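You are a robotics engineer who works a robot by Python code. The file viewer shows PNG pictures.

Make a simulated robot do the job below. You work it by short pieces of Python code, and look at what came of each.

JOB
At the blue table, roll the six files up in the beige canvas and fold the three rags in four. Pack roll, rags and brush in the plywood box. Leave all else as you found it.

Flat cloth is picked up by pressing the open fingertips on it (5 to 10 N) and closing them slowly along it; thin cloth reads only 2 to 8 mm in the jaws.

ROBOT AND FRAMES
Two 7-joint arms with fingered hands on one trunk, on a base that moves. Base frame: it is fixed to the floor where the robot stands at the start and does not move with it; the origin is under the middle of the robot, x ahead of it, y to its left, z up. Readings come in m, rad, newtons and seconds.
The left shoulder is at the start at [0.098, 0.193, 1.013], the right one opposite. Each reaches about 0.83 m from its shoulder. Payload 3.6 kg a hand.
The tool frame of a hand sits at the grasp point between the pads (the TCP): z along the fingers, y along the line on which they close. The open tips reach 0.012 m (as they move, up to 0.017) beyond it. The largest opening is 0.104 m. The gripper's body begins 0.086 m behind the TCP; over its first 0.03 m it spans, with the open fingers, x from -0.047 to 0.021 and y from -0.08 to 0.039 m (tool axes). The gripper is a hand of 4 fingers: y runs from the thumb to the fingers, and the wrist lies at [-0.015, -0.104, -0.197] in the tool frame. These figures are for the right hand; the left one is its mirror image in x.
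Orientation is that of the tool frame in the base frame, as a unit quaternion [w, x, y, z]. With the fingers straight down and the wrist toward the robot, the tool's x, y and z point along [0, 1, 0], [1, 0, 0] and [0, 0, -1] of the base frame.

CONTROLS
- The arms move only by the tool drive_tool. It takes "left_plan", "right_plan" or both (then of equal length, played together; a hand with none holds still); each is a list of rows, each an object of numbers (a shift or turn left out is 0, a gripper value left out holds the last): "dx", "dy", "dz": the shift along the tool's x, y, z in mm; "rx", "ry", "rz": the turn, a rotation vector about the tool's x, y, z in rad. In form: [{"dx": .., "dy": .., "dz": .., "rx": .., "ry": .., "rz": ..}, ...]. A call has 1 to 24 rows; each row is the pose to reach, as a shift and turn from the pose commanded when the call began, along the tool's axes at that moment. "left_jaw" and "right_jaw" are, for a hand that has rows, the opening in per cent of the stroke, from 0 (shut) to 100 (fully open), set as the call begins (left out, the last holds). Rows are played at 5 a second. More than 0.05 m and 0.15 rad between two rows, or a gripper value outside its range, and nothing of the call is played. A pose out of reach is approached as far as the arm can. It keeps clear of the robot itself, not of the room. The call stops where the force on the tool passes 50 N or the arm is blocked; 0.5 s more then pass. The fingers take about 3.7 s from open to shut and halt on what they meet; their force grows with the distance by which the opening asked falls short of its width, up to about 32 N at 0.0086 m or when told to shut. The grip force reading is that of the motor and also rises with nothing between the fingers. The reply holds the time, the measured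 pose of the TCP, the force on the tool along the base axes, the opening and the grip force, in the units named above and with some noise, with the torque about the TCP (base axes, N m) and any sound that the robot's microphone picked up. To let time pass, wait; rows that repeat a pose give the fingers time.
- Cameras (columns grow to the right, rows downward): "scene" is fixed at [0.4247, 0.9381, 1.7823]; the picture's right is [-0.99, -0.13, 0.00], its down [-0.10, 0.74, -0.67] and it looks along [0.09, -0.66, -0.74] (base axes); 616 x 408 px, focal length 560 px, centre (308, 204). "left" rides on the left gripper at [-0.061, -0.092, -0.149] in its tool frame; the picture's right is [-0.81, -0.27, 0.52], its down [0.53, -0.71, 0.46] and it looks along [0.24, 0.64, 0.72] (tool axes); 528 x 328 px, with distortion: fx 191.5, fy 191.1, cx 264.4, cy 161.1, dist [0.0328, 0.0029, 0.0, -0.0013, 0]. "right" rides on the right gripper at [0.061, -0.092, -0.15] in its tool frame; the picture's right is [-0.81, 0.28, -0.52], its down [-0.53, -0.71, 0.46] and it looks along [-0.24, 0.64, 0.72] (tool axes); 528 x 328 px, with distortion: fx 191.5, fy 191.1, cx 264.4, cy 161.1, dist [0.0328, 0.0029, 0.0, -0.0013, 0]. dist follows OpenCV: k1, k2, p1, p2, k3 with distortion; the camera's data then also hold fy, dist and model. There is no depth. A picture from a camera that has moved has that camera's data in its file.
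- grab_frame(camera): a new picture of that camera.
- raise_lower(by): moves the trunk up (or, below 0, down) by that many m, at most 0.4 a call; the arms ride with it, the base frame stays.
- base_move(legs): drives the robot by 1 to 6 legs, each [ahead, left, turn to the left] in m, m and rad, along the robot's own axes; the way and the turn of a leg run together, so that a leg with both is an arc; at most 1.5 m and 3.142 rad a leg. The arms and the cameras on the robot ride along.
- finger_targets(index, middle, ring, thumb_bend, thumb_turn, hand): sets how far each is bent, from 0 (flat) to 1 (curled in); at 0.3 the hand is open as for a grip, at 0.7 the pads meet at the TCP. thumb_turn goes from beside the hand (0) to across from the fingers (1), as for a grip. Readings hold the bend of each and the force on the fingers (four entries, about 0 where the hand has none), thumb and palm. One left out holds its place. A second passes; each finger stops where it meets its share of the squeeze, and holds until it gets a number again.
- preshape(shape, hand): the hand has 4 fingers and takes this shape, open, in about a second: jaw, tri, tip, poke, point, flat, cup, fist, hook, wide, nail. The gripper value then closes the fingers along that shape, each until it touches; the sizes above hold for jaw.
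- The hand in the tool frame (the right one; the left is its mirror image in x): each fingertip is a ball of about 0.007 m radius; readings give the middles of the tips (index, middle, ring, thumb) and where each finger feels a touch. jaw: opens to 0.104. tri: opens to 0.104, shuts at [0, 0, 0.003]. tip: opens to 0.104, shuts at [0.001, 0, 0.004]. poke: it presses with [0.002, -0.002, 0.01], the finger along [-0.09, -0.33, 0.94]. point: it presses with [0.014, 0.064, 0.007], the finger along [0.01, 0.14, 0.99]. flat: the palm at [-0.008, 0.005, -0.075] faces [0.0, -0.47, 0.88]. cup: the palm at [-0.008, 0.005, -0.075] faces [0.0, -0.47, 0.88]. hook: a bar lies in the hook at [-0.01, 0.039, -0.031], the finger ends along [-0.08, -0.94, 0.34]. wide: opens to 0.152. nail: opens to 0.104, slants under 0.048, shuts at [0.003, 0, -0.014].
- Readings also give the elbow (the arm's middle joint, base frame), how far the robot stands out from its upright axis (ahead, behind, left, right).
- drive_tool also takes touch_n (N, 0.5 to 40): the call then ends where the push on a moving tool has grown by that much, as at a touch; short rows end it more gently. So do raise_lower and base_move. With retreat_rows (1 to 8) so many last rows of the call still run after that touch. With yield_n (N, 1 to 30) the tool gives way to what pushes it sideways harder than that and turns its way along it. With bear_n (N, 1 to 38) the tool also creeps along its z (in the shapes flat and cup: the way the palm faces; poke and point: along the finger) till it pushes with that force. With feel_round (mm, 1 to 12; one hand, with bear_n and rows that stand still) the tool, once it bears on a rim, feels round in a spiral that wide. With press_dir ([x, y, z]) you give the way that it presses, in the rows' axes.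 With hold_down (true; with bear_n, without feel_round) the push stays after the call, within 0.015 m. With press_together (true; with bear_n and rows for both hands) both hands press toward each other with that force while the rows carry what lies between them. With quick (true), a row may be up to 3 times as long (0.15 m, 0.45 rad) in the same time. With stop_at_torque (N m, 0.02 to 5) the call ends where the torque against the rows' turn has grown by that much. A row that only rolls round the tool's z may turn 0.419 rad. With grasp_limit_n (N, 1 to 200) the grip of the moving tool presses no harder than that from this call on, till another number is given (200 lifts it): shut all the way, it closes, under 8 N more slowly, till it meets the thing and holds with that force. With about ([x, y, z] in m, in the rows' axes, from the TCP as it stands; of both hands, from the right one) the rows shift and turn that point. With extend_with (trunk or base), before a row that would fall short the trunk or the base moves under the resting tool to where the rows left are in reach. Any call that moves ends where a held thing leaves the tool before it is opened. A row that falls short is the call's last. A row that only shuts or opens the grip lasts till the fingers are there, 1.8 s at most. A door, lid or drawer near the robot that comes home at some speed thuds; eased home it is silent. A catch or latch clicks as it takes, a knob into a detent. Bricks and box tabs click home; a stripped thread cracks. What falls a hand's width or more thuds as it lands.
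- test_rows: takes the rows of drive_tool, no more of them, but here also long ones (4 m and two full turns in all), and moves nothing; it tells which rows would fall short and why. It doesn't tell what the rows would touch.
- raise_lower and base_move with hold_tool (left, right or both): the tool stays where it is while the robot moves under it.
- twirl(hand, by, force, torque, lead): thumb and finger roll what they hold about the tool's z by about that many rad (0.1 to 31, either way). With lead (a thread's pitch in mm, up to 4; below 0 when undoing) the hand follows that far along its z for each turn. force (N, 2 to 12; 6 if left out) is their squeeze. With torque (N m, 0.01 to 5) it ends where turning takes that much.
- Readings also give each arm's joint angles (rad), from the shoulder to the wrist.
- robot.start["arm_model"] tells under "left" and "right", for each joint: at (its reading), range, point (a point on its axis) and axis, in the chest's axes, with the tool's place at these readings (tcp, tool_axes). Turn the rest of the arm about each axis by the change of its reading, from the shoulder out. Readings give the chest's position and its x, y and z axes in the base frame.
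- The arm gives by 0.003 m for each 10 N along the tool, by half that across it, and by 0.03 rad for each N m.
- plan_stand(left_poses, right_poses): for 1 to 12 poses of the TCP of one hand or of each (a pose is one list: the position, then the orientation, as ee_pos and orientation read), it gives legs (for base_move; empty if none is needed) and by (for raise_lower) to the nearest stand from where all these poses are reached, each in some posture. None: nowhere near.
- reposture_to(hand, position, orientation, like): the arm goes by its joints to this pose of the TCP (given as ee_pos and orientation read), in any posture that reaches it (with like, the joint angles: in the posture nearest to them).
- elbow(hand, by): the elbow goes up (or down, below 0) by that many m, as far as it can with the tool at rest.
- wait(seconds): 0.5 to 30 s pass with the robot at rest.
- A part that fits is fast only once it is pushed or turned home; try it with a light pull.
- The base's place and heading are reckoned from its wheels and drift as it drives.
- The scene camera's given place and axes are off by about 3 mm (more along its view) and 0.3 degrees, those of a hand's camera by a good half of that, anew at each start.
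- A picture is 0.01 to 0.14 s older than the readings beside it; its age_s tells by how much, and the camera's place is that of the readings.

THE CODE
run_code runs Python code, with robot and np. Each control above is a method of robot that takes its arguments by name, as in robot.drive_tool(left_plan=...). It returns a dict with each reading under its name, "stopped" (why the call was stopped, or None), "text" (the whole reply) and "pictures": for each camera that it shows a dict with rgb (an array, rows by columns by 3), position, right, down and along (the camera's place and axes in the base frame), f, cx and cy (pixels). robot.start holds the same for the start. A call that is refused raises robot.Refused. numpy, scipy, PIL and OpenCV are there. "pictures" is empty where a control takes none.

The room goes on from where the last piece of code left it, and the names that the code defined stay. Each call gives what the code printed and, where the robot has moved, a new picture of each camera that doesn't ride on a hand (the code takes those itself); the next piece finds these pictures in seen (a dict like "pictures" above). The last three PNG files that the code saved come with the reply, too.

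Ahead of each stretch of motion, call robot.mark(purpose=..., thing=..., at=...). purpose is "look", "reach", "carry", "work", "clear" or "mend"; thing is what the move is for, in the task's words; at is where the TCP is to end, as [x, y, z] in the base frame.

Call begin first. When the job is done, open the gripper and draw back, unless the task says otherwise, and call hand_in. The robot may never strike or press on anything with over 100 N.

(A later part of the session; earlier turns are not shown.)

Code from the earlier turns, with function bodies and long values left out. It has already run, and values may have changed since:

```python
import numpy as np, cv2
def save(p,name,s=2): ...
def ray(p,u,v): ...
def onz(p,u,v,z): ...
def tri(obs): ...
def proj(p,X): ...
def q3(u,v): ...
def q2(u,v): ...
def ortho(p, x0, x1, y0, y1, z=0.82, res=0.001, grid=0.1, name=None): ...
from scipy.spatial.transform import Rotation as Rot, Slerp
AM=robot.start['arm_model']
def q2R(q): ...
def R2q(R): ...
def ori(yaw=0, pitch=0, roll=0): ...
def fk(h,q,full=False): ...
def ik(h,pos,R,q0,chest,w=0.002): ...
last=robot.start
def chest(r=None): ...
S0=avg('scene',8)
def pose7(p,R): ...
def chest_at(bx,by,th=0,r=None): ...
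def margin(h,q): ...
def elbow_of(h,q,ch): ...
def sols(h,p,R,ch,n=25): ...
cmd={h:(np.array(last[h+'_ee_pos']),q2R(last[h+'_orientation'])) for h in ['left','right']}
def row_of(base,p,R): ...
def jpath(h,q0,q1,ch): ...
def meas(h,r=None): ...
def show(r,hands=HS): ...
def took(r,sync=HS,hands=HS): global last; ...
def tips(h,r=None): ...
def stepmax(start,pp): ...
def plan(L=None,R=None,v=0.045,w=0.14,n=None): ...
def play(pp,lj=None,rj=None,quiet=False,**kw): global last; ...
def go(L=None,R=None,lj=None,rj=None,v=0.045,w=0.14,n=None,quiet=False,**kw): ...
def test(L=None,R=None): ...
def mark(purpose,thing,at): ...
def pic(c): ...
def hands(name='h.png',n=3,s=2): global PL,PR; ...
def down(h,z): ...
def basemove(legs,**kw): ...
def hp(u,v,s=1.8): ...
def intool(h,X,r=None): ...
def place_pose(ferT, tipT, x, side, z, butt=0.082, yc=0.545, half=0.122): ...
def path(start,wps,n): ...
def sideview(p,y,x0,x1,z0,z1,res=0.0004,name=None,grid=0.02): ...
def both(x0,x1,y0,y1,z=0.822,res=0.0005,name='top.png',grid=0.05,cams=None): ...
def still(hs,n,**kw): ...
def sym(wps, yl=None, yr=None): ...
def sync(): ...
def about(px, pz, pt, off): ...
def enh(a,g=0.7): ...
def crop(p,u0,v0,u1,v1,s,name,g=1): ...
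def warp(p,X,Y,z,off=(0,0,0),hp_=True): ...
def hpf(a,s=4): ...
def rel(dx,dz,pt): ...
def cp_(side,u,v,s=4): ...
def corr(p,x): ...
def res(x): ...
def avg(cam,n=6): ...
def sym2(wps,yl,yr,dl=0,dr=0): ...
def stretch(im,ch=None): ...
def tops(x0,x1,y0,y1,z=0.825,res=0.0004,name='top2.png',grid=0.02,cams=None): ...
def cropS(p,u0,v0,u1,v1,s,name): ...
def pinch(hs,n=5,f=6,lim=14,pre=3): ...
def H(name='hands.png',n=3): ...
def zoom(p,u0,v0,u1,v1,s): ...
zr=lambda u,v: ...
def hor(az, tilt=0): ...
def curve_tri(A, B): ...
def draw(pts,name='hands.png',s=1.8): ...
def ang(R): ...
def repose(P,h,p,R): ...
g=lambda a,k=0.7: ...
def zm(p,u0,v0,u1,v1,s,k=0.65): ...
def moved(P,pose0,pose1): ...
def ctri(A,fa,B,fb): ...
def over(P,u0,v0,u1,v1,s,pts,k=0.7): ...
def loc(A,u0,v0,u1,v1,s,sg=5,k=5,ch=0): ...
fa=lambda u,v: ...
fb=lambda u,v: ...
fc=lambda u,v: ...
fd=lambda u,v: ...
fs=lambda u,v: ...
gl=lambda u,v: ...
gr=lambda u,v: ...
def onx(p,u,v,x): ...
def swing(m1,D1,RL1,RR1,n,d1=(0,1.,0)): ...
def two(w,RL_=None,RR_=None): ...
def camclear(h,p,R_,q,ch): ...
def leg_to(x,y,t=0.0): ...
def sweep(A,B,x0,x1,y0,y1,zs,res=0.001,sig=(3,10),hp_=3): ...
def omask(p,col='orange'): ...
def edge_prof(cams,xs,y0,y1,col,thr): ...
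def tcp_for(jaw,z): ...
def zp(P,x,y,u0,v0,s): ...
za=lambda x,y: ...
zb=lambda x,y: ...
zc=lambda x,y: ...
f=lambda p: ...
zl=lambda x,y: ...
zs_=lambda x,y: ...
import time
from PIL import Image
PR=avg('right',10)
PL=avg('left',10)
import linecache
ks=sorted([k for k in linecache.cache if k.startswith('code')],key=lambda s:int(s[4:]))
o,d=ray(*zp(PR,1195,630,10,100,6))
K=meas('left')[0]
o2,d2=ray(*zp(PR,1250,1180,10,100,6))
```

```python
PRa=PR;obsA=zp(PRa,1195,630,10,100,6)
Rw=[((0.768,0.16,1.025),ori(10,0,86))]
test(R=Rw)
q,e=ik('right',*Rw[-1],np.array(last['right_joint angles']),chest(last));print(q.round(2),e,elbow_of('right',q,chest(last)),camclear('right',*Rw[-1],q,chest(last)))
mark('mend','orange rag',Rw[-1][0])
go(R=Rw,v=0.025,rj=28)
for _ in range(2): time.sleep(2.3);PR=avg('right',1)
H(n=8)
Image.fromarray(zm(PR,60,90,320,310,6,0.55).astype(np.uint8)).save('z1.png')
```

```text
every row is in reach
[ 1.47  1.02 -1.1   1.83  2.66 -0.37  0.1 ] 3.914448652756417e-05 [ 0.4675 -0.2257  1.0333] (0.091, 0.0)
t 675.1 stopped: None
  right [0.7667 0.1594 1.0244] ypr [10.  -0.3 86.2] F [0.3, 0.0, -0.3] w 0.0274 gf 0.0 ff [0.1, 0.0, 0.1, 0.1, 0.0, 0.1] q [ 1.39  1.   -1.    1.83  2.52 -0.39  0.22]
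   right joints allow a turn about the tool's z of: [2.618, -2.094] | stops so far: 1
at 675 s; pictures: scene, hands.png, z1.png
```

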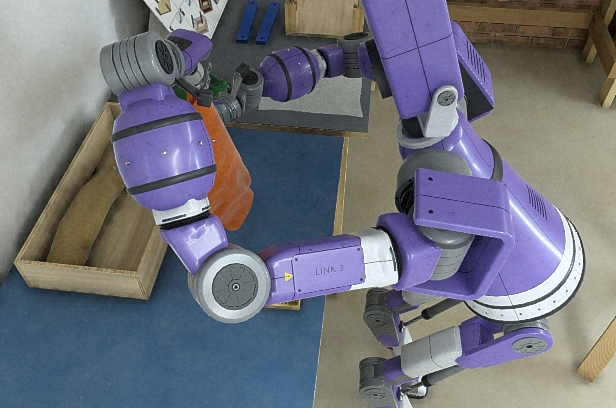

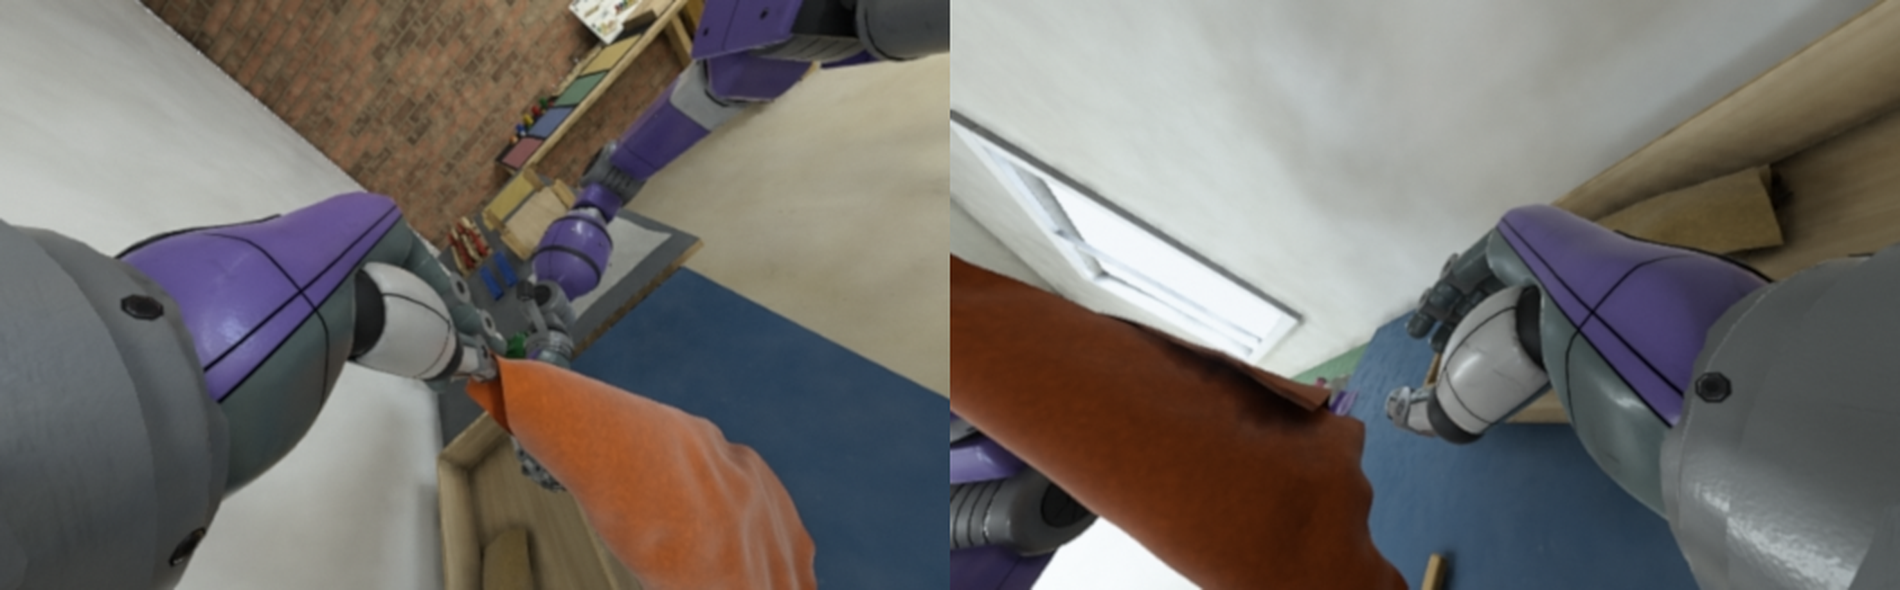

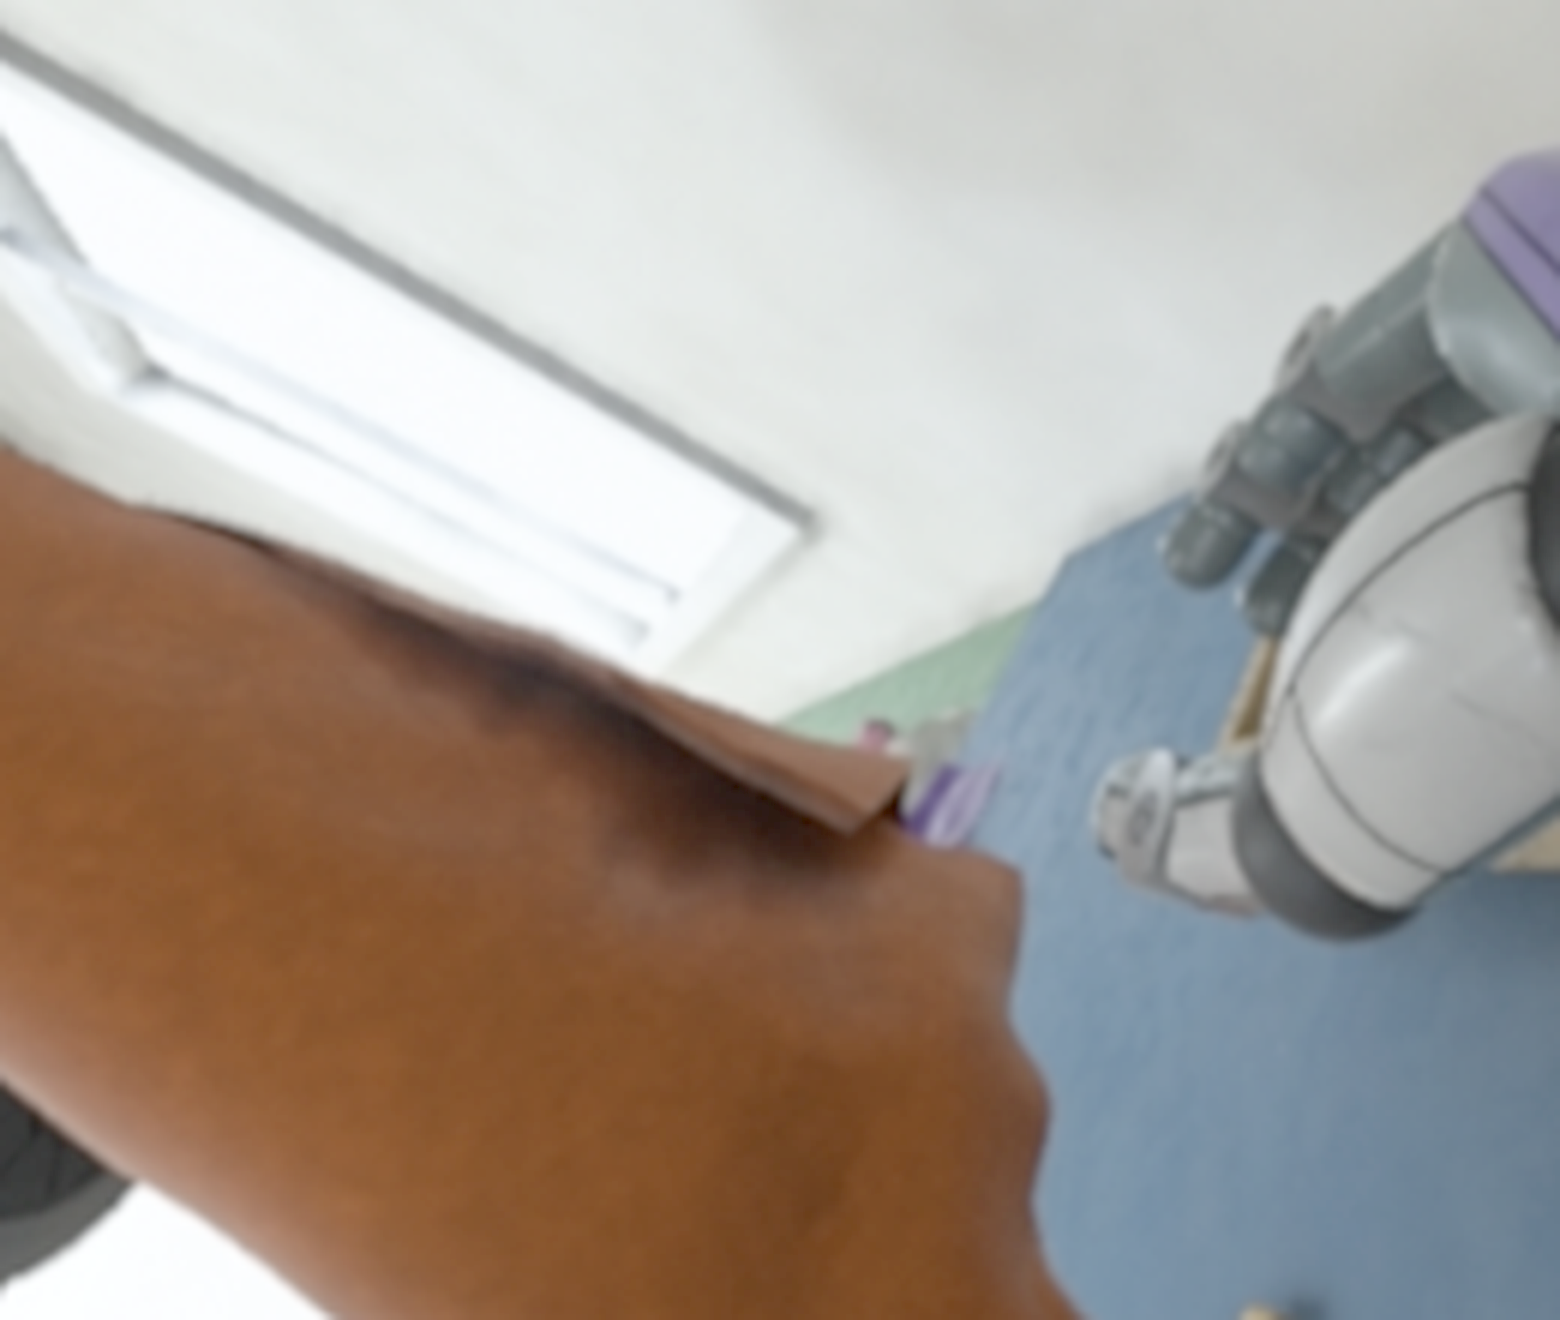

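```python
PRb=avg('right',12)
za=lambda x,y: zp(PRa,x,y,10,100,6); zb=lambda x,y: zp(PRb,x,y,60,90,6)
K=meas('left')[0]
for n_,a,b in [('A',(1198,630),(850,833)),('A2',(1190,592),(905,762)),('lobe',(1258,682),(1018,872)),('lobe2',(1303,840),(1048,1100)),('edge',(1020,500),(550,635))]:
    x,e=tri([za(*a),zb(*b)]);print(n_,x.round(3),e,round(float(np.linalg.norm(x-K)),3))
Image.fromarray(np.hstack([zm(PRa,160,165,240,245,11,0.5),zm(PRb,155,180,235,260,11,0.5)]).astype(np.uint8)).save('z.png')
```

```text
A [0.727 0.205 1.05 ] [0.0011, 0.0011] 0.194
A2 [0.749 0.254 1.036] [0.0006, 0.0006] 0.21
lobe [0.741 0.257 1.001] [0.0004, 0.0004] 0.243
lobe2 [0.704 0.211 0.994] [0.001, 0.001] 0.247
edge [0.73  0.203 1.104] [0.0019, 0.0019] 0.143
at 675 s; pictures: z.png
```

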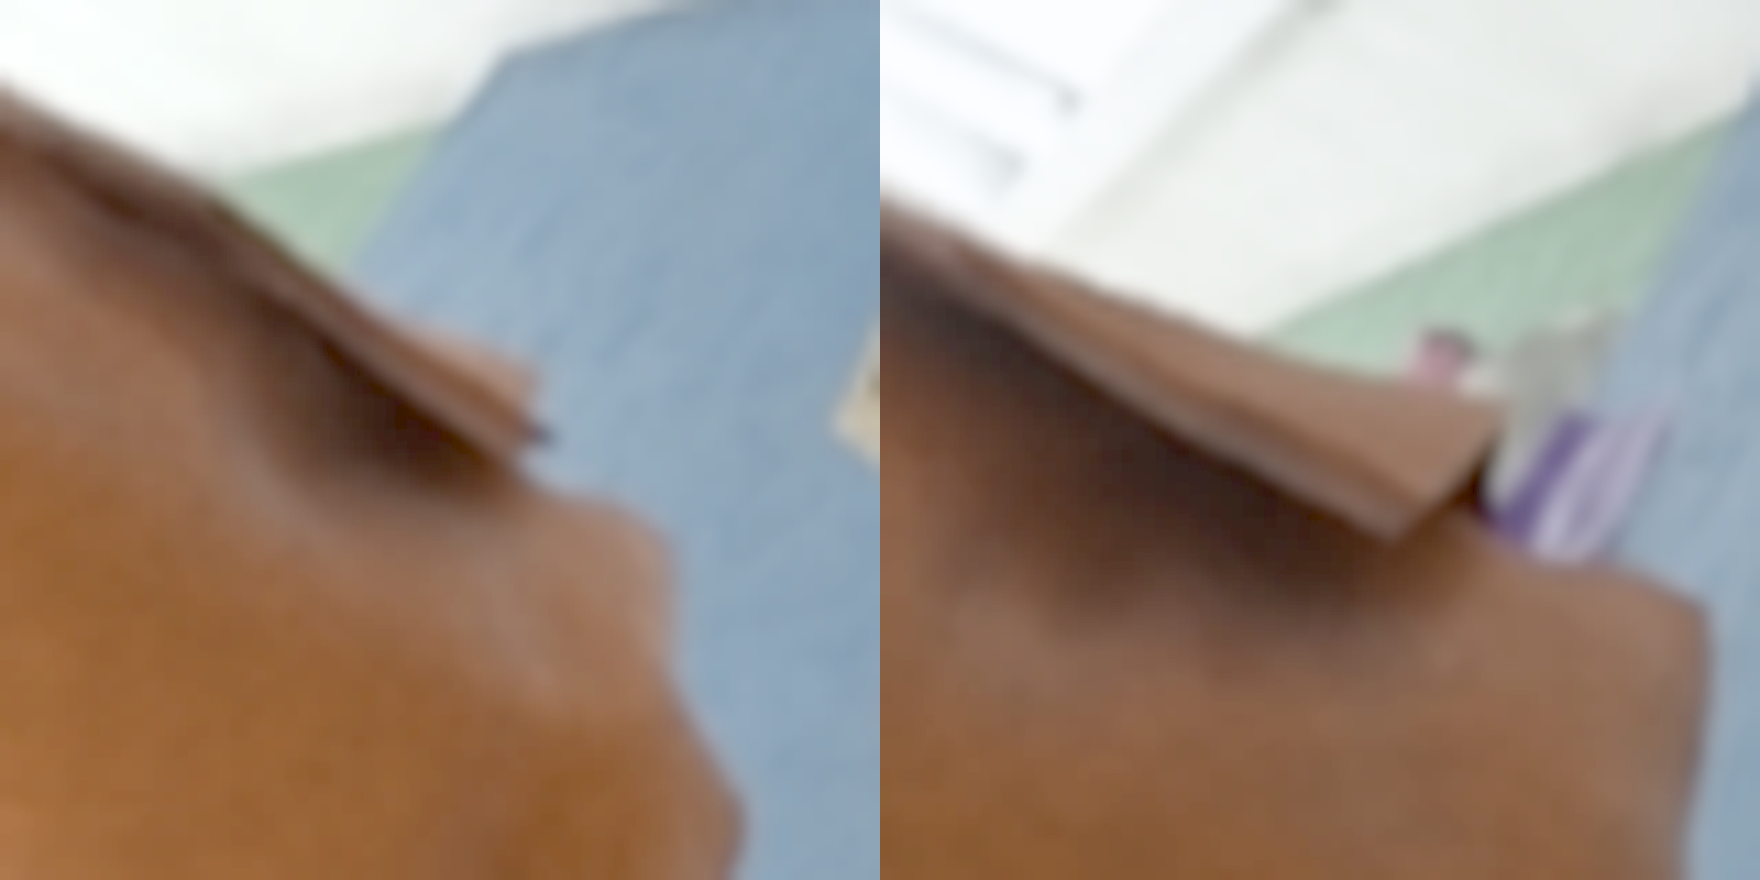

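```python
za=lambda x,y: zp(PRa,x,y,160,165,11); zb=lambda x,y: zp(PRb,x-880,y,155,180,11)
for n_,a,b in [('A',(522,450),(1398,540)),('A_',(555,437),(1398,540)),('A2',(540,370),(1503,403))]:
    x,e=tri([za(*a),zb(*b)]);print(n_,x.round(3),e,round(float(np.linalg.norm(x-K)),3))
Rg=ori(-10,0,84)
pg=np.array([0.742,0.219,1.064])
Rw=[(pg-0.04*Rg[:,2],Rg)]
test(R=Rw+[(pg,Rg)])
q,e=ik('right',*Rw[-1],np.array(last['right_joint angles']),chest(last));print(q.round(2),e,elbow_of('right',q,chest(last)),camclear('right',*Rw[-1],q,chest(last)))
print(Rw[0][0])
```

```text
A [0.728 0.218 1.046] [0.0008, 0.0008] 0.196
A_ [0.727 0.202 1.05 ] [0.0014, 0.0014] 0.194
A2 [0.75  0.252 1.036] [0.0004, 0.0004] 0.211
every row is in reach
[ 2.07  1.15 -1.76  2.31  2.84  0.43  0.13] 0.00018854595907645755 [ 0.4619 -0.2475  1.1223] (0.091, 0.0)
[0.7351 0.1798 1.0682]
at 675 s; pictures: scene
```

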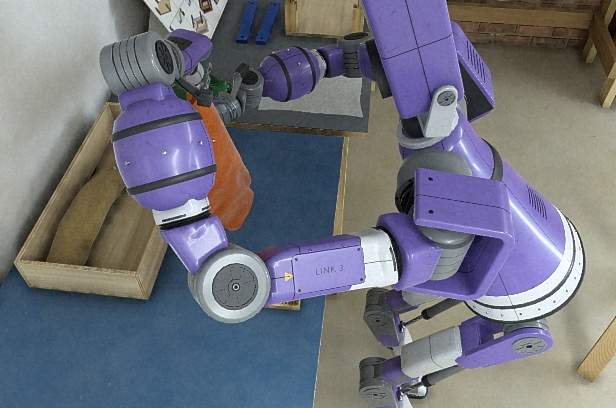

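```python
Rg=ori(-8,0,84)
pg=np.array([0.742,0.226,1.060])
mark('mend','orange rag',pg)
go(R=[(pg-0.035*Rg[:,2],Rg)],v=0.02,w=0.1)
for _ in range(1): time.sleep(2.3);PR=avg('right',1)
H(n=8);PRc=PR
Image.fromarray(zm(PR,160,130,320,270,10,0.5).astype(np.uint8)).save('z1.png')
print((proj(PR,np.array([[0.728,0.218,1.046],[0.75,0.252,1.036],pg,pg+Rg@[0,-0.0215,0.003]]))[0]-[160,130]+.5)*10)
```

```text
t 676.7 stopped: None
  right [0.7358 0.1905 1.0636] ypr [-7.8 -0.3 83.8] F [0.6, -0.1, -0.5] w 0.0274 gf 0.0 ff [0.0, 0.0, 0.1, 0.0, 0.0, 0.0] q [ 2.3   1.08 -2.03  2.29  2.63  0.44  0.4 ]
   right joints allow a turn about the tool's z of: [0.524, -6.109] | stops so far: 1
[[945.5314 942.6638]
 [883.235  903.5638]
 [831.7088 788.9143]
 [745.9588 980.98  ]]
at 677 s; pictures: scene, hands.png, z1.png
```

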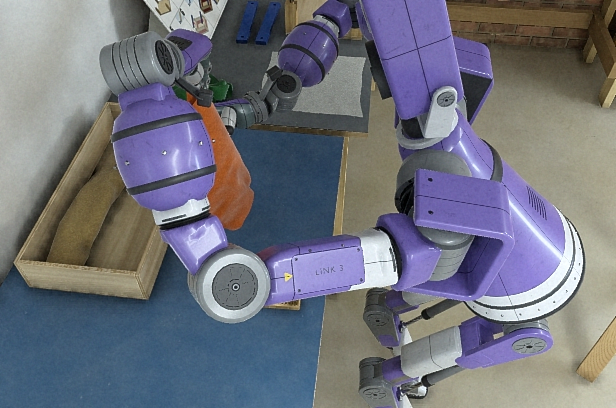

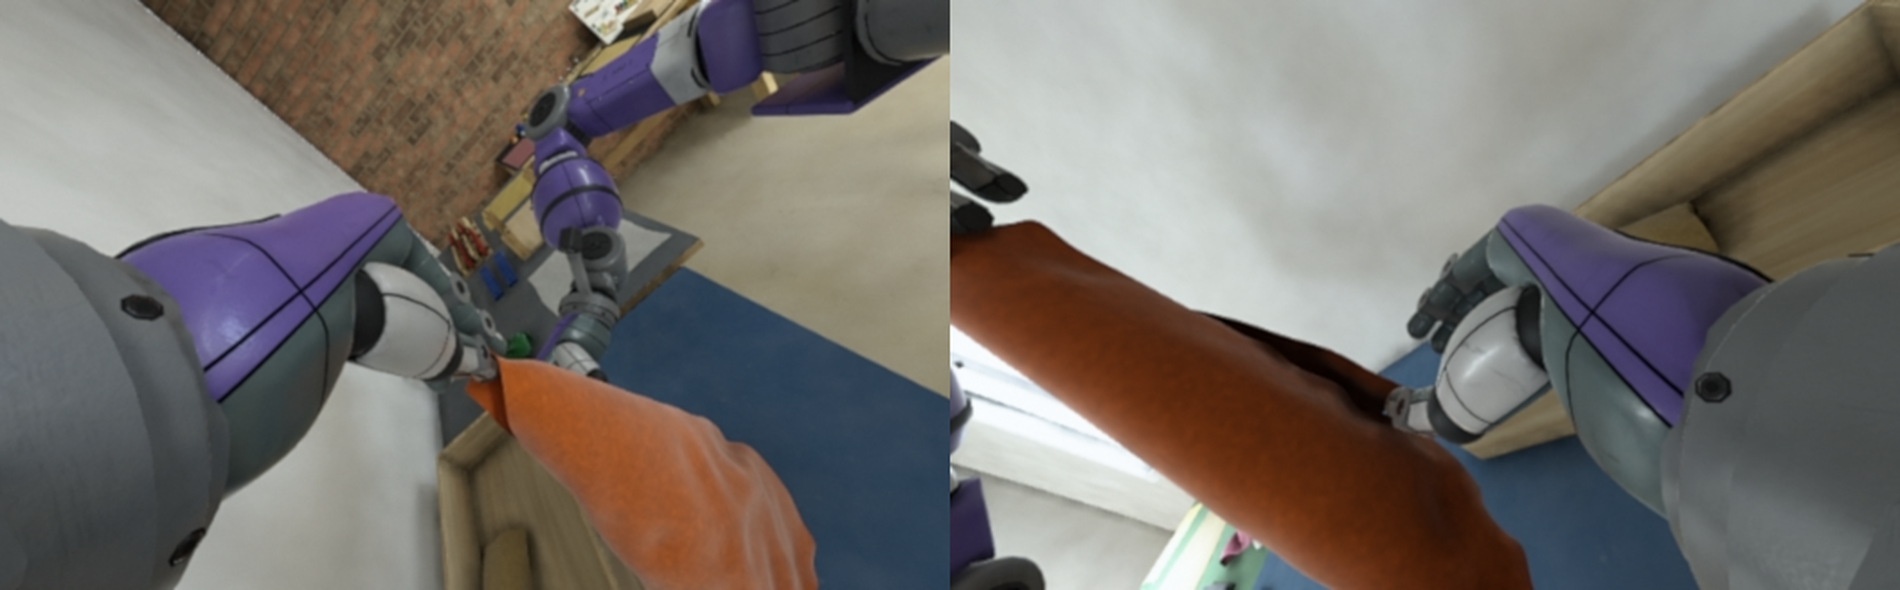

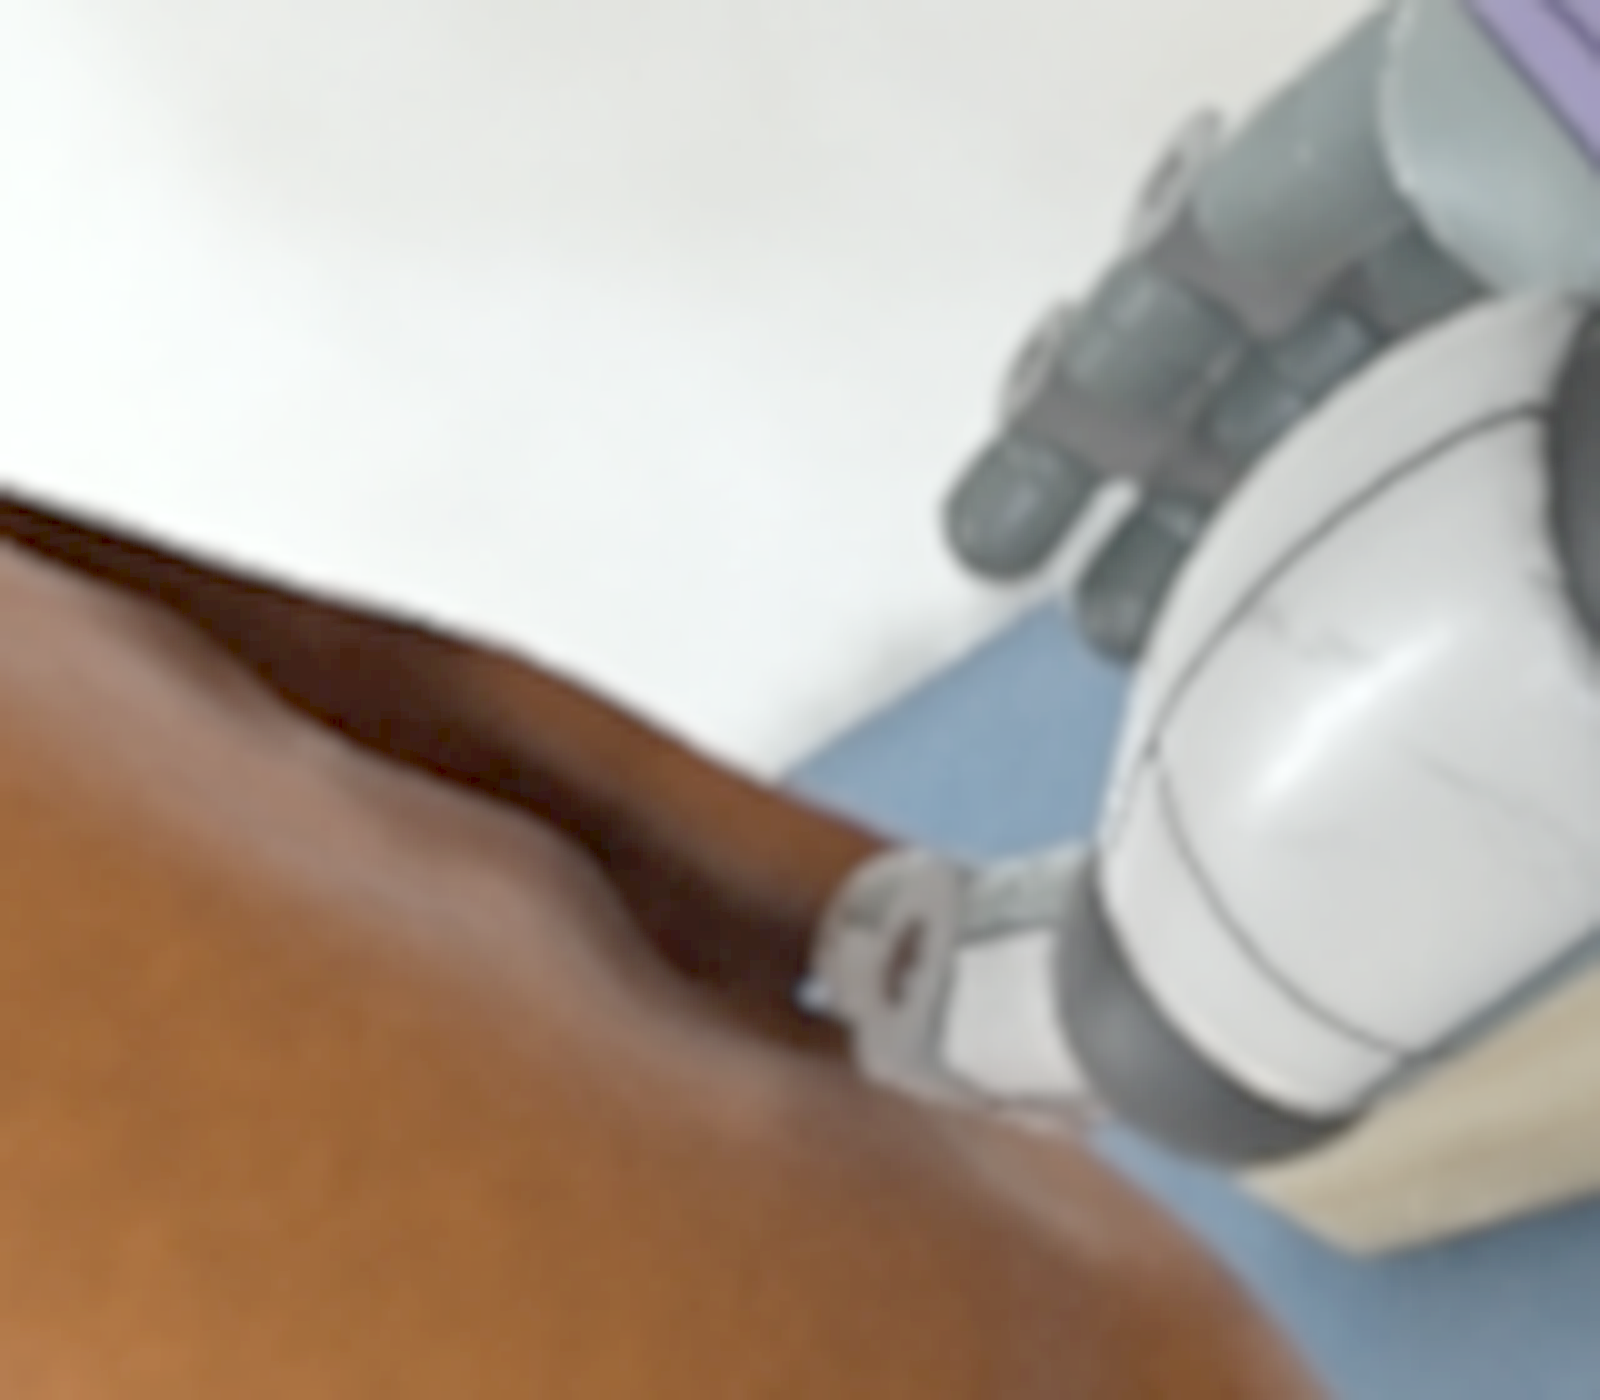

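```python
zc=lambda x,y: zp(PRc,x,y,160,130,10)
o,d=ray(*zb(1398,540))
for t in np.arange(0.17,0.26,0.01):
    p=o+t*d;print(p.round(3),((proj(PRc,p[None])[0]-[160,130]+.5)*10).round(0),((proj(PRa,p[None])[0]-[160,165]+.5)*11).round(0))
print(tri([zp(PRa,1020,500,10,100,6),zp(PRb,550,635,60,90,6),zc(510,648)]))
print(tri([zp(PRb,550,635,60,90,6),zc(510,648)]))
pR,RR=meas('right');print([ (pR+RR@np.array(t)).round(3) for t in last['right_fingertips']])
```

```text
[0.722 0.164 1.058] [[1209.  749.]] [[647. 452.]]
[0.723 0.174 1.056] [[1152.  792.]] [[621. 454.]]
[0.724 0.184 1.053] [[1099.  830.]] [[597. 456.]]
[0.725 0.194 1.051] [[1051.  866.]] [[574. 458.]]
[0.726 0.203 1.049] [[1007.  899.]] [[552. 460.]]
[0.727 0.213 1.047] [[966. 930.]] [[532. 461.]]
[0.728 0.223 1.045] [[928. 958.]] [[513. 463.]]
[0.729 0.232 1.043] [[892. 984.]] [[495. 465.]]
[0.731 0.242 1.041] [[ 859. 1009.]] [[478. 466.]]
(array([0.7315, 0.2154, 1.1021]), [0.0021, 0.0036, 0.0024])
(array([0.7323, 0.218 , 1.103 ]), [0.0028, 0.0028])
[array([0.758, 0.193, 1.07 ]), array([0.757, 0.191, 1.052]), array([0.757, 0.185, 1.035]), array([0.714, 0.197, 1.064])]
at 677 s; pictures: none, as the robot has not moved
```

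```python
pg=np.array([0.742,0.2165,1.061])
go(R=[(pg,Rg)],n=3,quiet=True)
PR=avg('right',2);a=zm(PR,200,160,300,260,9,0.5)
r=still(['right'],5,rj=0,grasp_limit_n=24)
print(last['right_fingertips'],last['left_fingertips'])
H(n=4)
Image.fromarray(np.hstack([a,zm(PR,200,160,300,260,9,0.5)]).astype(np.uint8)).save('z.png')
```

```text
t 680.7 stopped: None
  right [0.7412 0.2152 1.0612] ypr [-7.7 -0.3 84. ] F [0.1, -0.1, -0.4] w 0.0 gf 24.3 ff [0.0, 0.0, 0.1, 0.1, 0.0, 0.0] q [ 2.29  0.99 -2.02  2.26  2.67  0.52  0.39]
   right joints allow a turn about the tool's z of: [0.698, -5.236] | stops so far: 1
[[0.0069, 0.0028, 0.0046], [-0.0111, -0.0008, 0.0056], [-0.0267, 0.0005, 0.0014], [0.0004, -0.0026, 0.0033]] [[-0.0073, 0.0027, 0.0043], [0.0089, 0.0033, 0.0042], [0.0279, -0.0002, 0.0003], [0.001, -0.0055, 0.004]]
at 682 s; pictures: scene, hands.png, z.png
```

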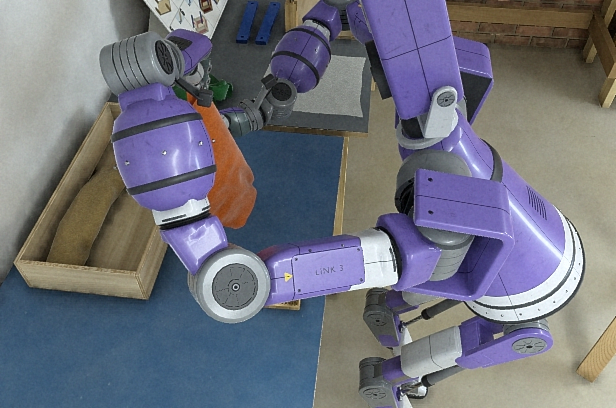

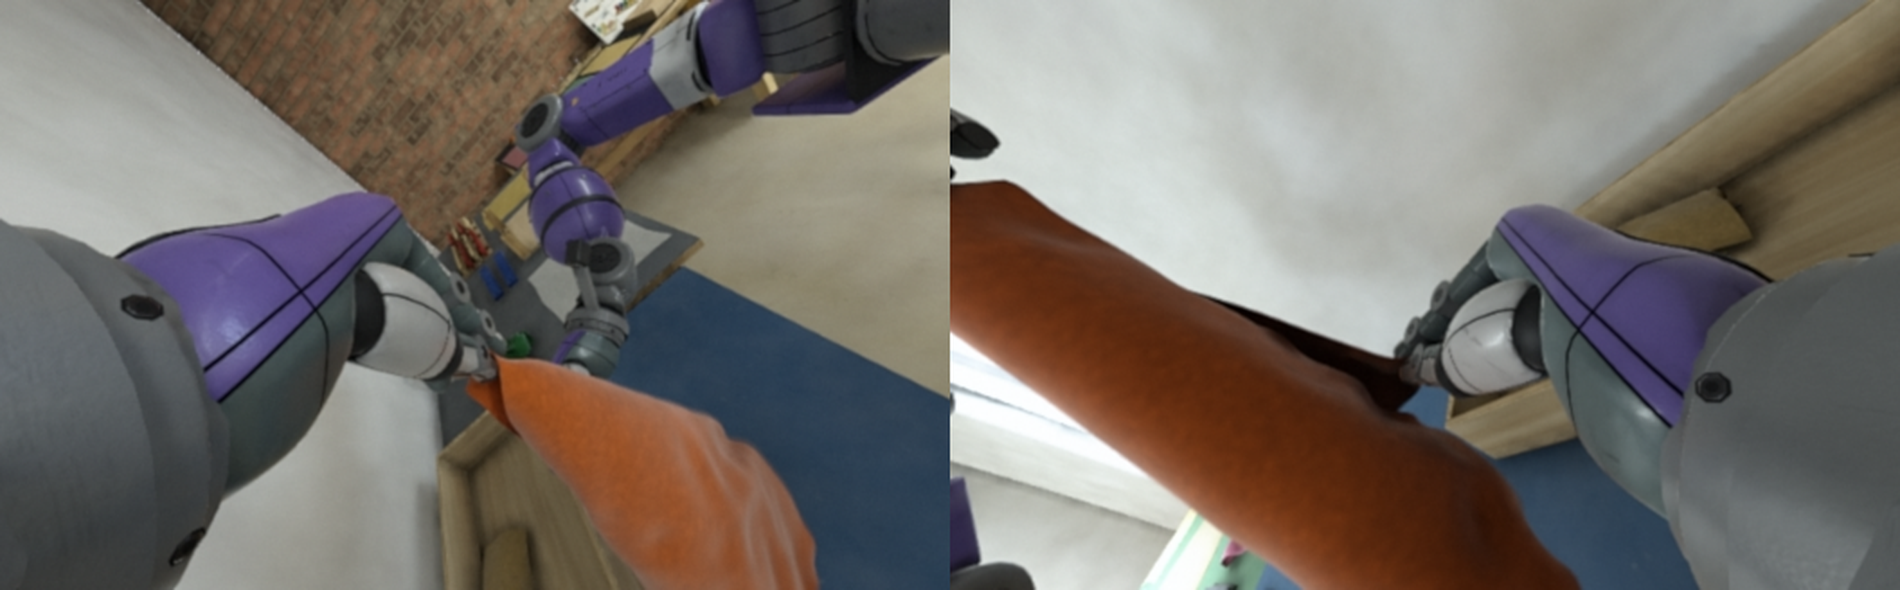

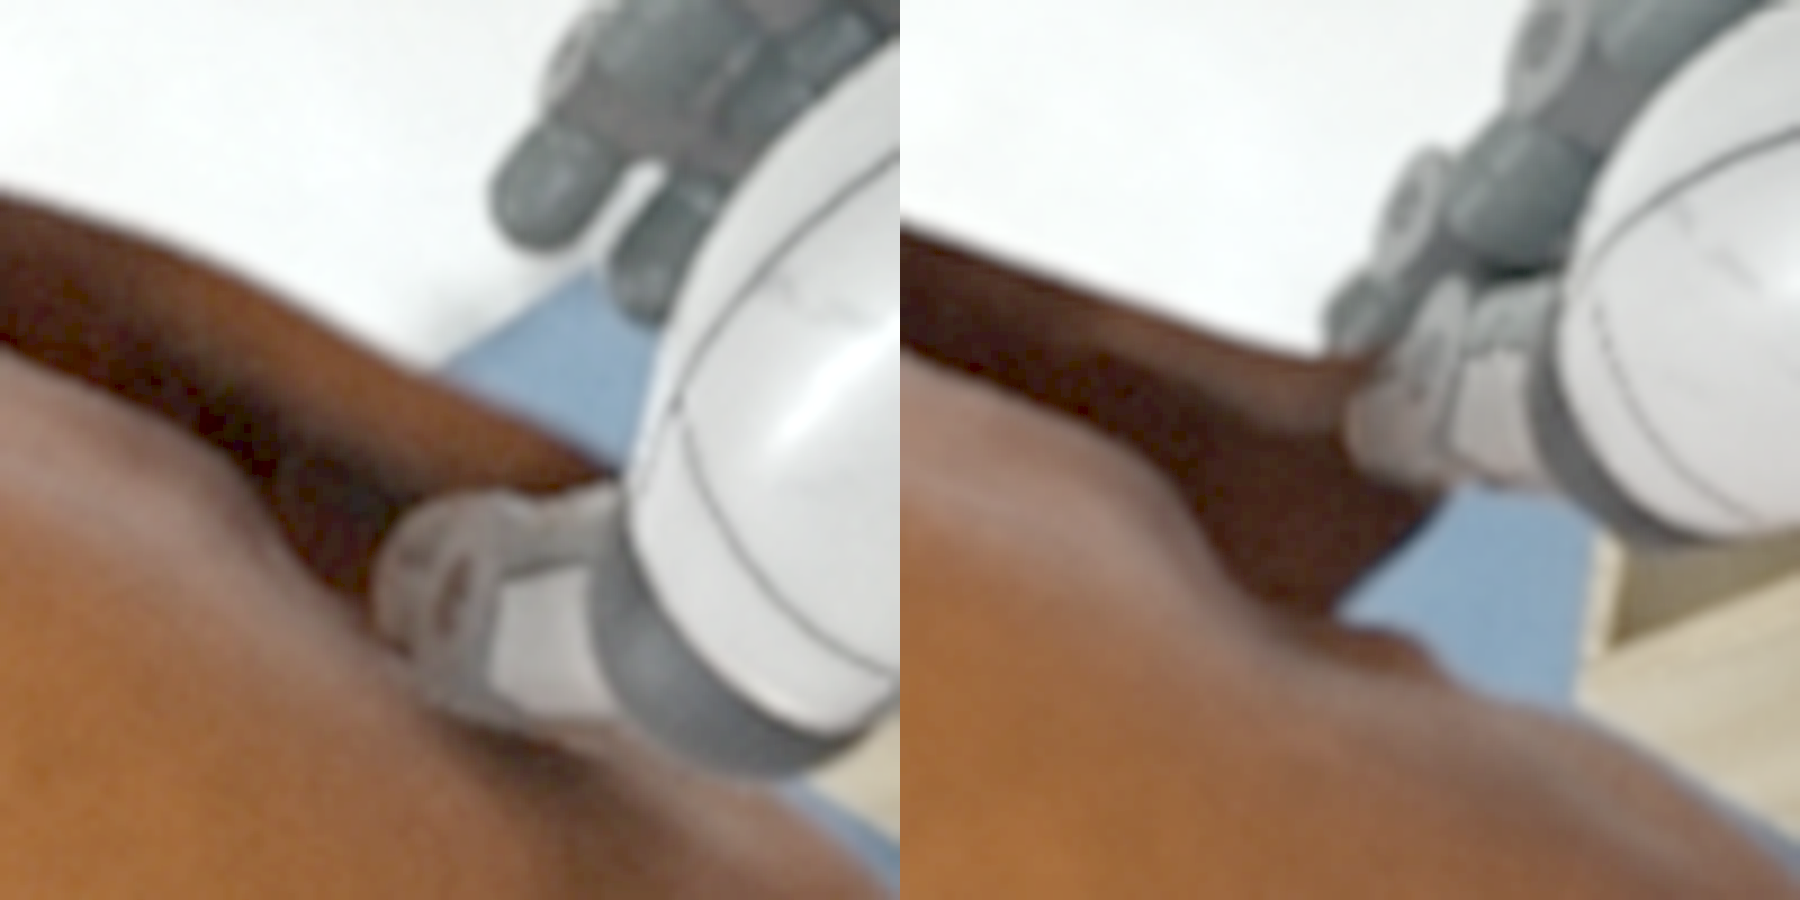

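```python
sync()
print(np.array(AM['left']['range']).round(2).tolist())
ch=chest(last)
def follow(h,wps,ch,q=None,n=8):
    q=np.array(last[h+'_joint angles']) if q is None else q;p0,R_=cmd[h];worst=0
    for p1,R1 in wps:
        sl=Slerp([0,1],Rot.from_matrix([R_,R1]))
        for s in np.linspace(0,1,n+1)[1:]:
            q,e=ik(h,p0+(np.array(p1)-p0)*s,sl(s).as_matrix(),q,ch);worst=max(worst,e)
        p0,R_=np.array(p1),R1
    return q,e,worst
for pos in [(0.57,0.10,1.13),(0.57,0.15,0.98),(0.57,0.27,0.85),(0.62,0.27,0.85)]:
    for yw_ in (-160,-180,-200):
        for pt,rl in [(20,10),(20,-10),(0,0),(35,0)]:
            q,e,w=follow('left',[(pos,ori(yw_,pt,rl))],ch,n=4)
            if e<0.003: print(pos,yw_,pt,rl,round(e,4),q.round(2),elbow_of('left',q,ch).round(2),camclear('left',pos,ori(yw_,pt,rl),q,ch))
```

```text
[[-1.15, 2.97], [-0.4, 2.57], [-2.57, 2.57], [0.03, 2.51], [-2.86, 2.86], [-2.01, 2.01], [-3.0, 3.0]]
(0.57, 0.1, 1.13) -160 20 10 0.0 [ 1.99  0.01 -0.89  1.42  2.3  -1.74 -1.12] [0.62 0.39 1.11] (0.028, -0.086)
(0.57, 0.1, 1.13) -160 20 -10 0.0 [ 2.11 -0.15 -1.02  1.09  2.42 -1.99 -1.05] [0.62 0.34 1.15] (0.016, -0.089)
(0.57, 0.1, 1.13) -160 0 0 0.0 [ 2.2  -0.08 -1.01  1.36  2.21 -1.88 -1.05] [0.62 0.36 1.18] (0.021, -0.088)
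(0.57, 0.1, 1.13) -160 35 0 0.0 [ 1.92 -0.08 -0.88  1.2   2.45 -1.86 -1.07] [0.62 0.36 1.09] (0.021, -0.088)
(0.57, 0.1, 1.13) -180 20 10 0.0 [ 2.11 -0.12 -1.02  1.15  2.46 -1.99 -1.42] [0.62 0.35 1.15] (0.013, -0.09)
(0.57, 0.1, 1.13) -180 0 0 0.0 [ 2.33 -0.14 -1.17  1.21  2.37 -1.99 -1.43] [0.61 0.34 1.21] (0.015, -0.089)
(0.57, 0.1, 1.13) -200 0 0 0.0001 [ 2.67 -0.2  -1.65  1.11  2.72 -1.99 -2.03] [0.57 0.32 1.29] (0.055, -0.072)
(0.57, 0.15, 0.98) -160 20 10 0.0 [ 1.68  0.25 -1.01  1.66  2.15 -1.69 -1.32] [0.6  0.46 1.02] (0.032, -0.085)
(0.57, 0.15, 0.98) -160 20 -10 0.0 [ 1.77  0.07 -1.12  1.39  2.22 -1.92 -1.19] [0.61 0.4  1.04] (0.012, -0.09)
(0.57, 0.15, 0.98) -160 0 0 0.0 [ 1.88  0.17 -1.16  1.72  2.02 -1.74 -1.14] [0.62 0.44 1.07] (0.029, -0.086)
(0.57, 0.15, 0.98) -160 35 0 0.0 [ 1.62  0.13 -1.    1.39  2.31 -1.86 -1.3 ] [0.6  0.43 1.  ] (0.016, -0.089)
(0.57, 0.15, 0.98) -180 20 10 0.0 [ 1.72  0.07 -1.04  1.45  2.2  -1.97 -1.53] [0.61 0.41 1.03] (0.024, -0.087)
(0.57, 0.15, 0.98) -180 20 -10 0.0001 [ 2.04 -0.05 -1.5   1.23  2.46 -1.99 -1.6 ] [0.62 0.37 1.11] (0.027, -0.087)
(0.57, 0.15, 0.98) -180 0 0 0.0 [ 1.89  0.05 -1.17  1.61  2.05 -1.93 -1.41] [0.62 0.4  1.08] (0.018, -0.089)
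(0.57, 0.15, 0.98) -180 35 0 0.0001 [ 1.96  0.01 -1.5   1.14  2.63 -1.99 -1.72] [0.62 0.38 1.09] (0.035, -0.084)
(0.57, 0.15, 0.98) -200 20 10 0.0001 [ 2.07 -0.01 -1.52  1.28  2.48 -1.99 -2.  ] [0.62 0.38 1.12] (0.055, -0.072)
(0.57, 0.15, 0.98) -200 20 -10 0.0002 [ 2.44 -0.29 -2.08  1.13  2.8  -1.99 -2.22] [0.59 0.3  1.21] (0.065, -0.063)
(0.57, 0.15, 0.98) -200 0 0 0.0 [ 2.03 -0.01 -1.34  1.54  2.14 -1.99 -1.75] [0.62 0.38 1.11] (0.04, -0.081)
(0.57, 0.27, 0.85) -160 20 10 0.0 [ 1.4   0.58 -1.02  1.73  2.04 -1.77 -1.68] [0.53 0.56 0.96] (0.044, -0.079)
(0.57, 0.27, 0.85) -160 20 -10 0.0 [ 1.52  0.41 -1.17  1.55  2.04 -1.95 -1.49] [0.57 0.51 0.98] (0.023, -0.088)
(0.57, 0.27, 0.85) -160 0 0 0.0 [ 1.58  0.56 -1.21  1.93  1.82 -1.72 -1.43] [0.56 0.55 1.  ] (0.035, -0.083)
(0.57, 0.27, 0.85) -160 35 0 0.0 [ 1.4   0.42 -1.04  1.42  2.17 -1.99 -1.64] [0.54 0.52 0.95] (0.032, -0.085)
(0.57, 0.27, 0.85) -180 20 10 0.0 [ 1.5   0.43 -1.14  1.59  2.04 -1.99 -1.86] [0.56 0.52 0.97] (0.049, -0.077)
(0.57, 0.27, 0.85) -180 20 -10 0.0 [ 1.75  0.3  -1.51  1.47  2.14 -1.99 -1.76] [0.6  0.48 1.03] (0.041, -0.081)
(0.57, 0.27, 0.85) -180 0 0 0.0 [ 1.6   0.45 -1.24  1.87  1.82 -1.9  -1.66] [0.57 0.52 1.  ] (0.038, -0.082)
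(0.57, 0.27, 0.85) -180 35 0 0.0001 [ 1.78  0.31 -1.64  1.28  2.4  -1.99 -2.01] [0.6  0.48 1.03] (0.056, -0.071)
(0.57, 0.27, 0.85) -200 20 10 0.0 [ 1.78  0.34 -1.54  1.51  2.16 -1.99 -2.17] [0.6  0.49 1.03] (0.067, -0.062)
(0.57, 0.27, 0.85) -200 20 -10 0.0 [ 1.95  0.16 -1.8   1.47  2.19 -1.99 -2.05] [0.62 0.43 1.07] (0.06, -0.068)
(0.57, 0.27, 0.85) -200 0 0 0.0 [ 1.7   0.38 -1.37  1.84  1.82 -1.99 -1.91] [0.59 0.5  1.02] (0.053, -0.074)
(0.57, 0.27, 0.85) -200 35 0 0.0001 [ 2.05  0.05 -2.14  1.22  2.57 -1.99 -2.42] [0.62 0.4  1.1 ] (0.076, -0.049)
(0.62, 0.27, 0.85) -160 20 10 0.0 [ 1.48  0.49 -1.03  1.49  2.03 -1.86 -1.78] [0.55 0.54 0.97] (0.046, -0.078)
(0.62, 0.27, 0.85) -160 20 -10 0.0 [ 1.66  0.33 -1.28  1.28  2.08 -1.99 -1.66] [0.59 0.49 1.01] (0.034, -0.084)
(0.62, 0.27, 0.85) -160 0 0 0.0 [ 1.63  0.49 -1.2   1.71  1.83 -1.78 -1.56] [0.57 0.53 1.01] (0.038, -0.083)
(0.62, 0.27, 0.85) -160 35 0 0.0001 [ 1.63  0.36 -1.31  1.12  2.3  -1.99 -1.86] [0.58 0.49 1.  ] (0.047, -0.077)
(0.62, 0.27, 0.85) -180 20 10 0.0 [ 1.67  0.38 -1.3   1.33  2.1  -1.99 -2.05] [0.59 0.5  1.01] (0.06, -0.068)
(0.62, 0.27, 0.85) -180 20 -10 0.0 [ 1.91  0.2  -1.72  1.2   2.24 -1.99 -2.01] [0.62 0.45 1.07] (0.057, -0.071)
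(0.62, 0.27, 0.85) -180 0 0 0.0 [ 1.66  0.4  -1.24  1.65  1.8  -1.95 -1.81] [0.58 0.51 1.01] (0.047, -0.078)
(0.62, 0.27, 0.85) -180 35 0 0.0004 [ 2.05  0.08 -2.24  0.95  2.78 -1.99 -2.43] [0.62 0.41 1.1 ] (0.076, -0.05)
(0.62, 0.27, 0.85) -200 20 10 0.0 [ 1.94  0.24 -1.75  1.25  2.25 -1.99 -2.41] [0.62 0.46 1.07] (0.077, -0.047)
(0.62, 0.27, 0.85) -200 20 -10 0.0 [ 2.07  0.04 -2.    1.21  2.28 -1.99 -2.31] [0.62 0.4  1.11] (0.073, -0.054)
(0.62, 0.27, 0.85) -200 0 0 0.0 [ 1.79  0.34 -1.43  1.64  1.83 -1.99 -2.09] [0.6  0.49 1.04] (0.063, -0.065)
at 682 s; pictures: none, as the robot has not moved
```

```python
def mism(R_,yaw):
    return np.degrees(Rot.from_matrix(R_@ori(yaw).T).magnitude())
for pos in [(0.58,0.10,1.12),(0.58,0.27,0.85)]:
    print(pos)
    for yw_ in (-110,-130,-150,-170):
        best=[]
        for pt in (-25,-10,5,20):
            for rl in (0,15,30,45):
                R_=ori(yw_,pt,rl);q,e,w=follow('left',[(pos,R_)],ch,n=3)
                cc=camclear('left',pos,R_,q,ch)[0]
                if e<0.003 and cc>=0.058: best.append((round(mism(R_,-270)),pt,rl,cc,q.round(2).tolist()))
        for b in sorted(best)[:3]: print(' ',yw_,b)
print(camclear('left',*cmd['left'],np.array(last['left_joint angles']),ch))
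```

```text
(0.58, 0.1, 1.12)
  -110 (152, -25, 45, 0.082, [2.46, 0.14, -1.2, 2.17, 1.43, -1.49, -0.22])
  -110 (155, -25, 30, 0.081, [2.47, 0.09, -1.2, 1.97, 1.64, -1.54, -0.23])
  -110 (157, -25, 15, 0.078, [2.46, 0.04, -1.21, 1.76, 1.81, -1.61, -0.23])
  -130 (135, -25, 45, 0.071, [2.31, 0.23, -1.1, 2.19, 1.52, -1.4, -0.64])
  -130 (136, -25, 30, 0.067, [2.37, 0.14, -1.12, 1.98, 1.71, -1.5, -0.61])
  -130 (138, -25, 15, 0.062, [2.4, 0.04, -1.15, 1.76, 1.86, -1.63, -0.58])
  -150 (117, -25, 45, 0.059, [2.16, 0.27, -1.0, 2.14, 1.68, -1.38, -1.11])
  -150 (121, -10, 45, 0.064, [2.02, 0.32, -0.92, 2.09, 1.79, -1.3, -1.14])
  -150 (127, 5, 45, 0.068, [1.87, 0.35, -0.85, 2.05, 1.89, -1.22, -1.16])
(0.58, 0.27, 0.85)
  -110 (157, -25, 15, 0.079, [1.7, 0.67, -1.41, 2.4, 1.13, -1.47, -0.38])
  -110 (159, -10, 15, 0.08, [1.54, 0.85, -1.24, 2.39, 1.26, -1.23, -0.58])
  -110 (160, -25, 0, 0.078, [1.76, 0.6, -1.42, 2.21, 1.38, -1.5, -0.34])
  -130 (138, -25, 15, 0.065, [1.67, 0.7, -1.36, 2.38, 1.24, -1.45, -0.78])
  -130 (139, -10, 15, 0.067, [1.53, 0.82, -1.21, 2.29, 1.47, -1.29, -1.02])
  -130 (139, -10, 30, 0.078, [1.38, 0.96, -1.14, 2.42, 1.32, -1.09, -1.18])
  -150 (117, -25, 30, 0.069, [1.47, 0.88, -1.21, 2.44, 1.28, -1.28, -1.44])
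  -150 (117, -25, 45, 0.085, [1.27, 1.04, -1.1, 2.47, 1.29, -1.02, -1.78])
  -150 (120, -10, 30, 0.073, [1.37, 0.9, -1.06, 2.28, 1.59, -1.25, -1.63])
  -170 (99, -25, 30, 0.074, [1.43, 0.85, -1.12, 2.34, 1.48, -1.39, -1.88])
  -170 (100, -25, 45, 0.088, [1.22, 0.96, -0.96, 2.31, 1.59, -1.24, -2.27])
  -170 (101, -10, 30, 0.073, [1.38, 0.79, -1.02, 2.14, 1.73, -1.5, -1.97])
(0.069, -0.058)
at 682 s; pictures: none, as the robot has not moved
```

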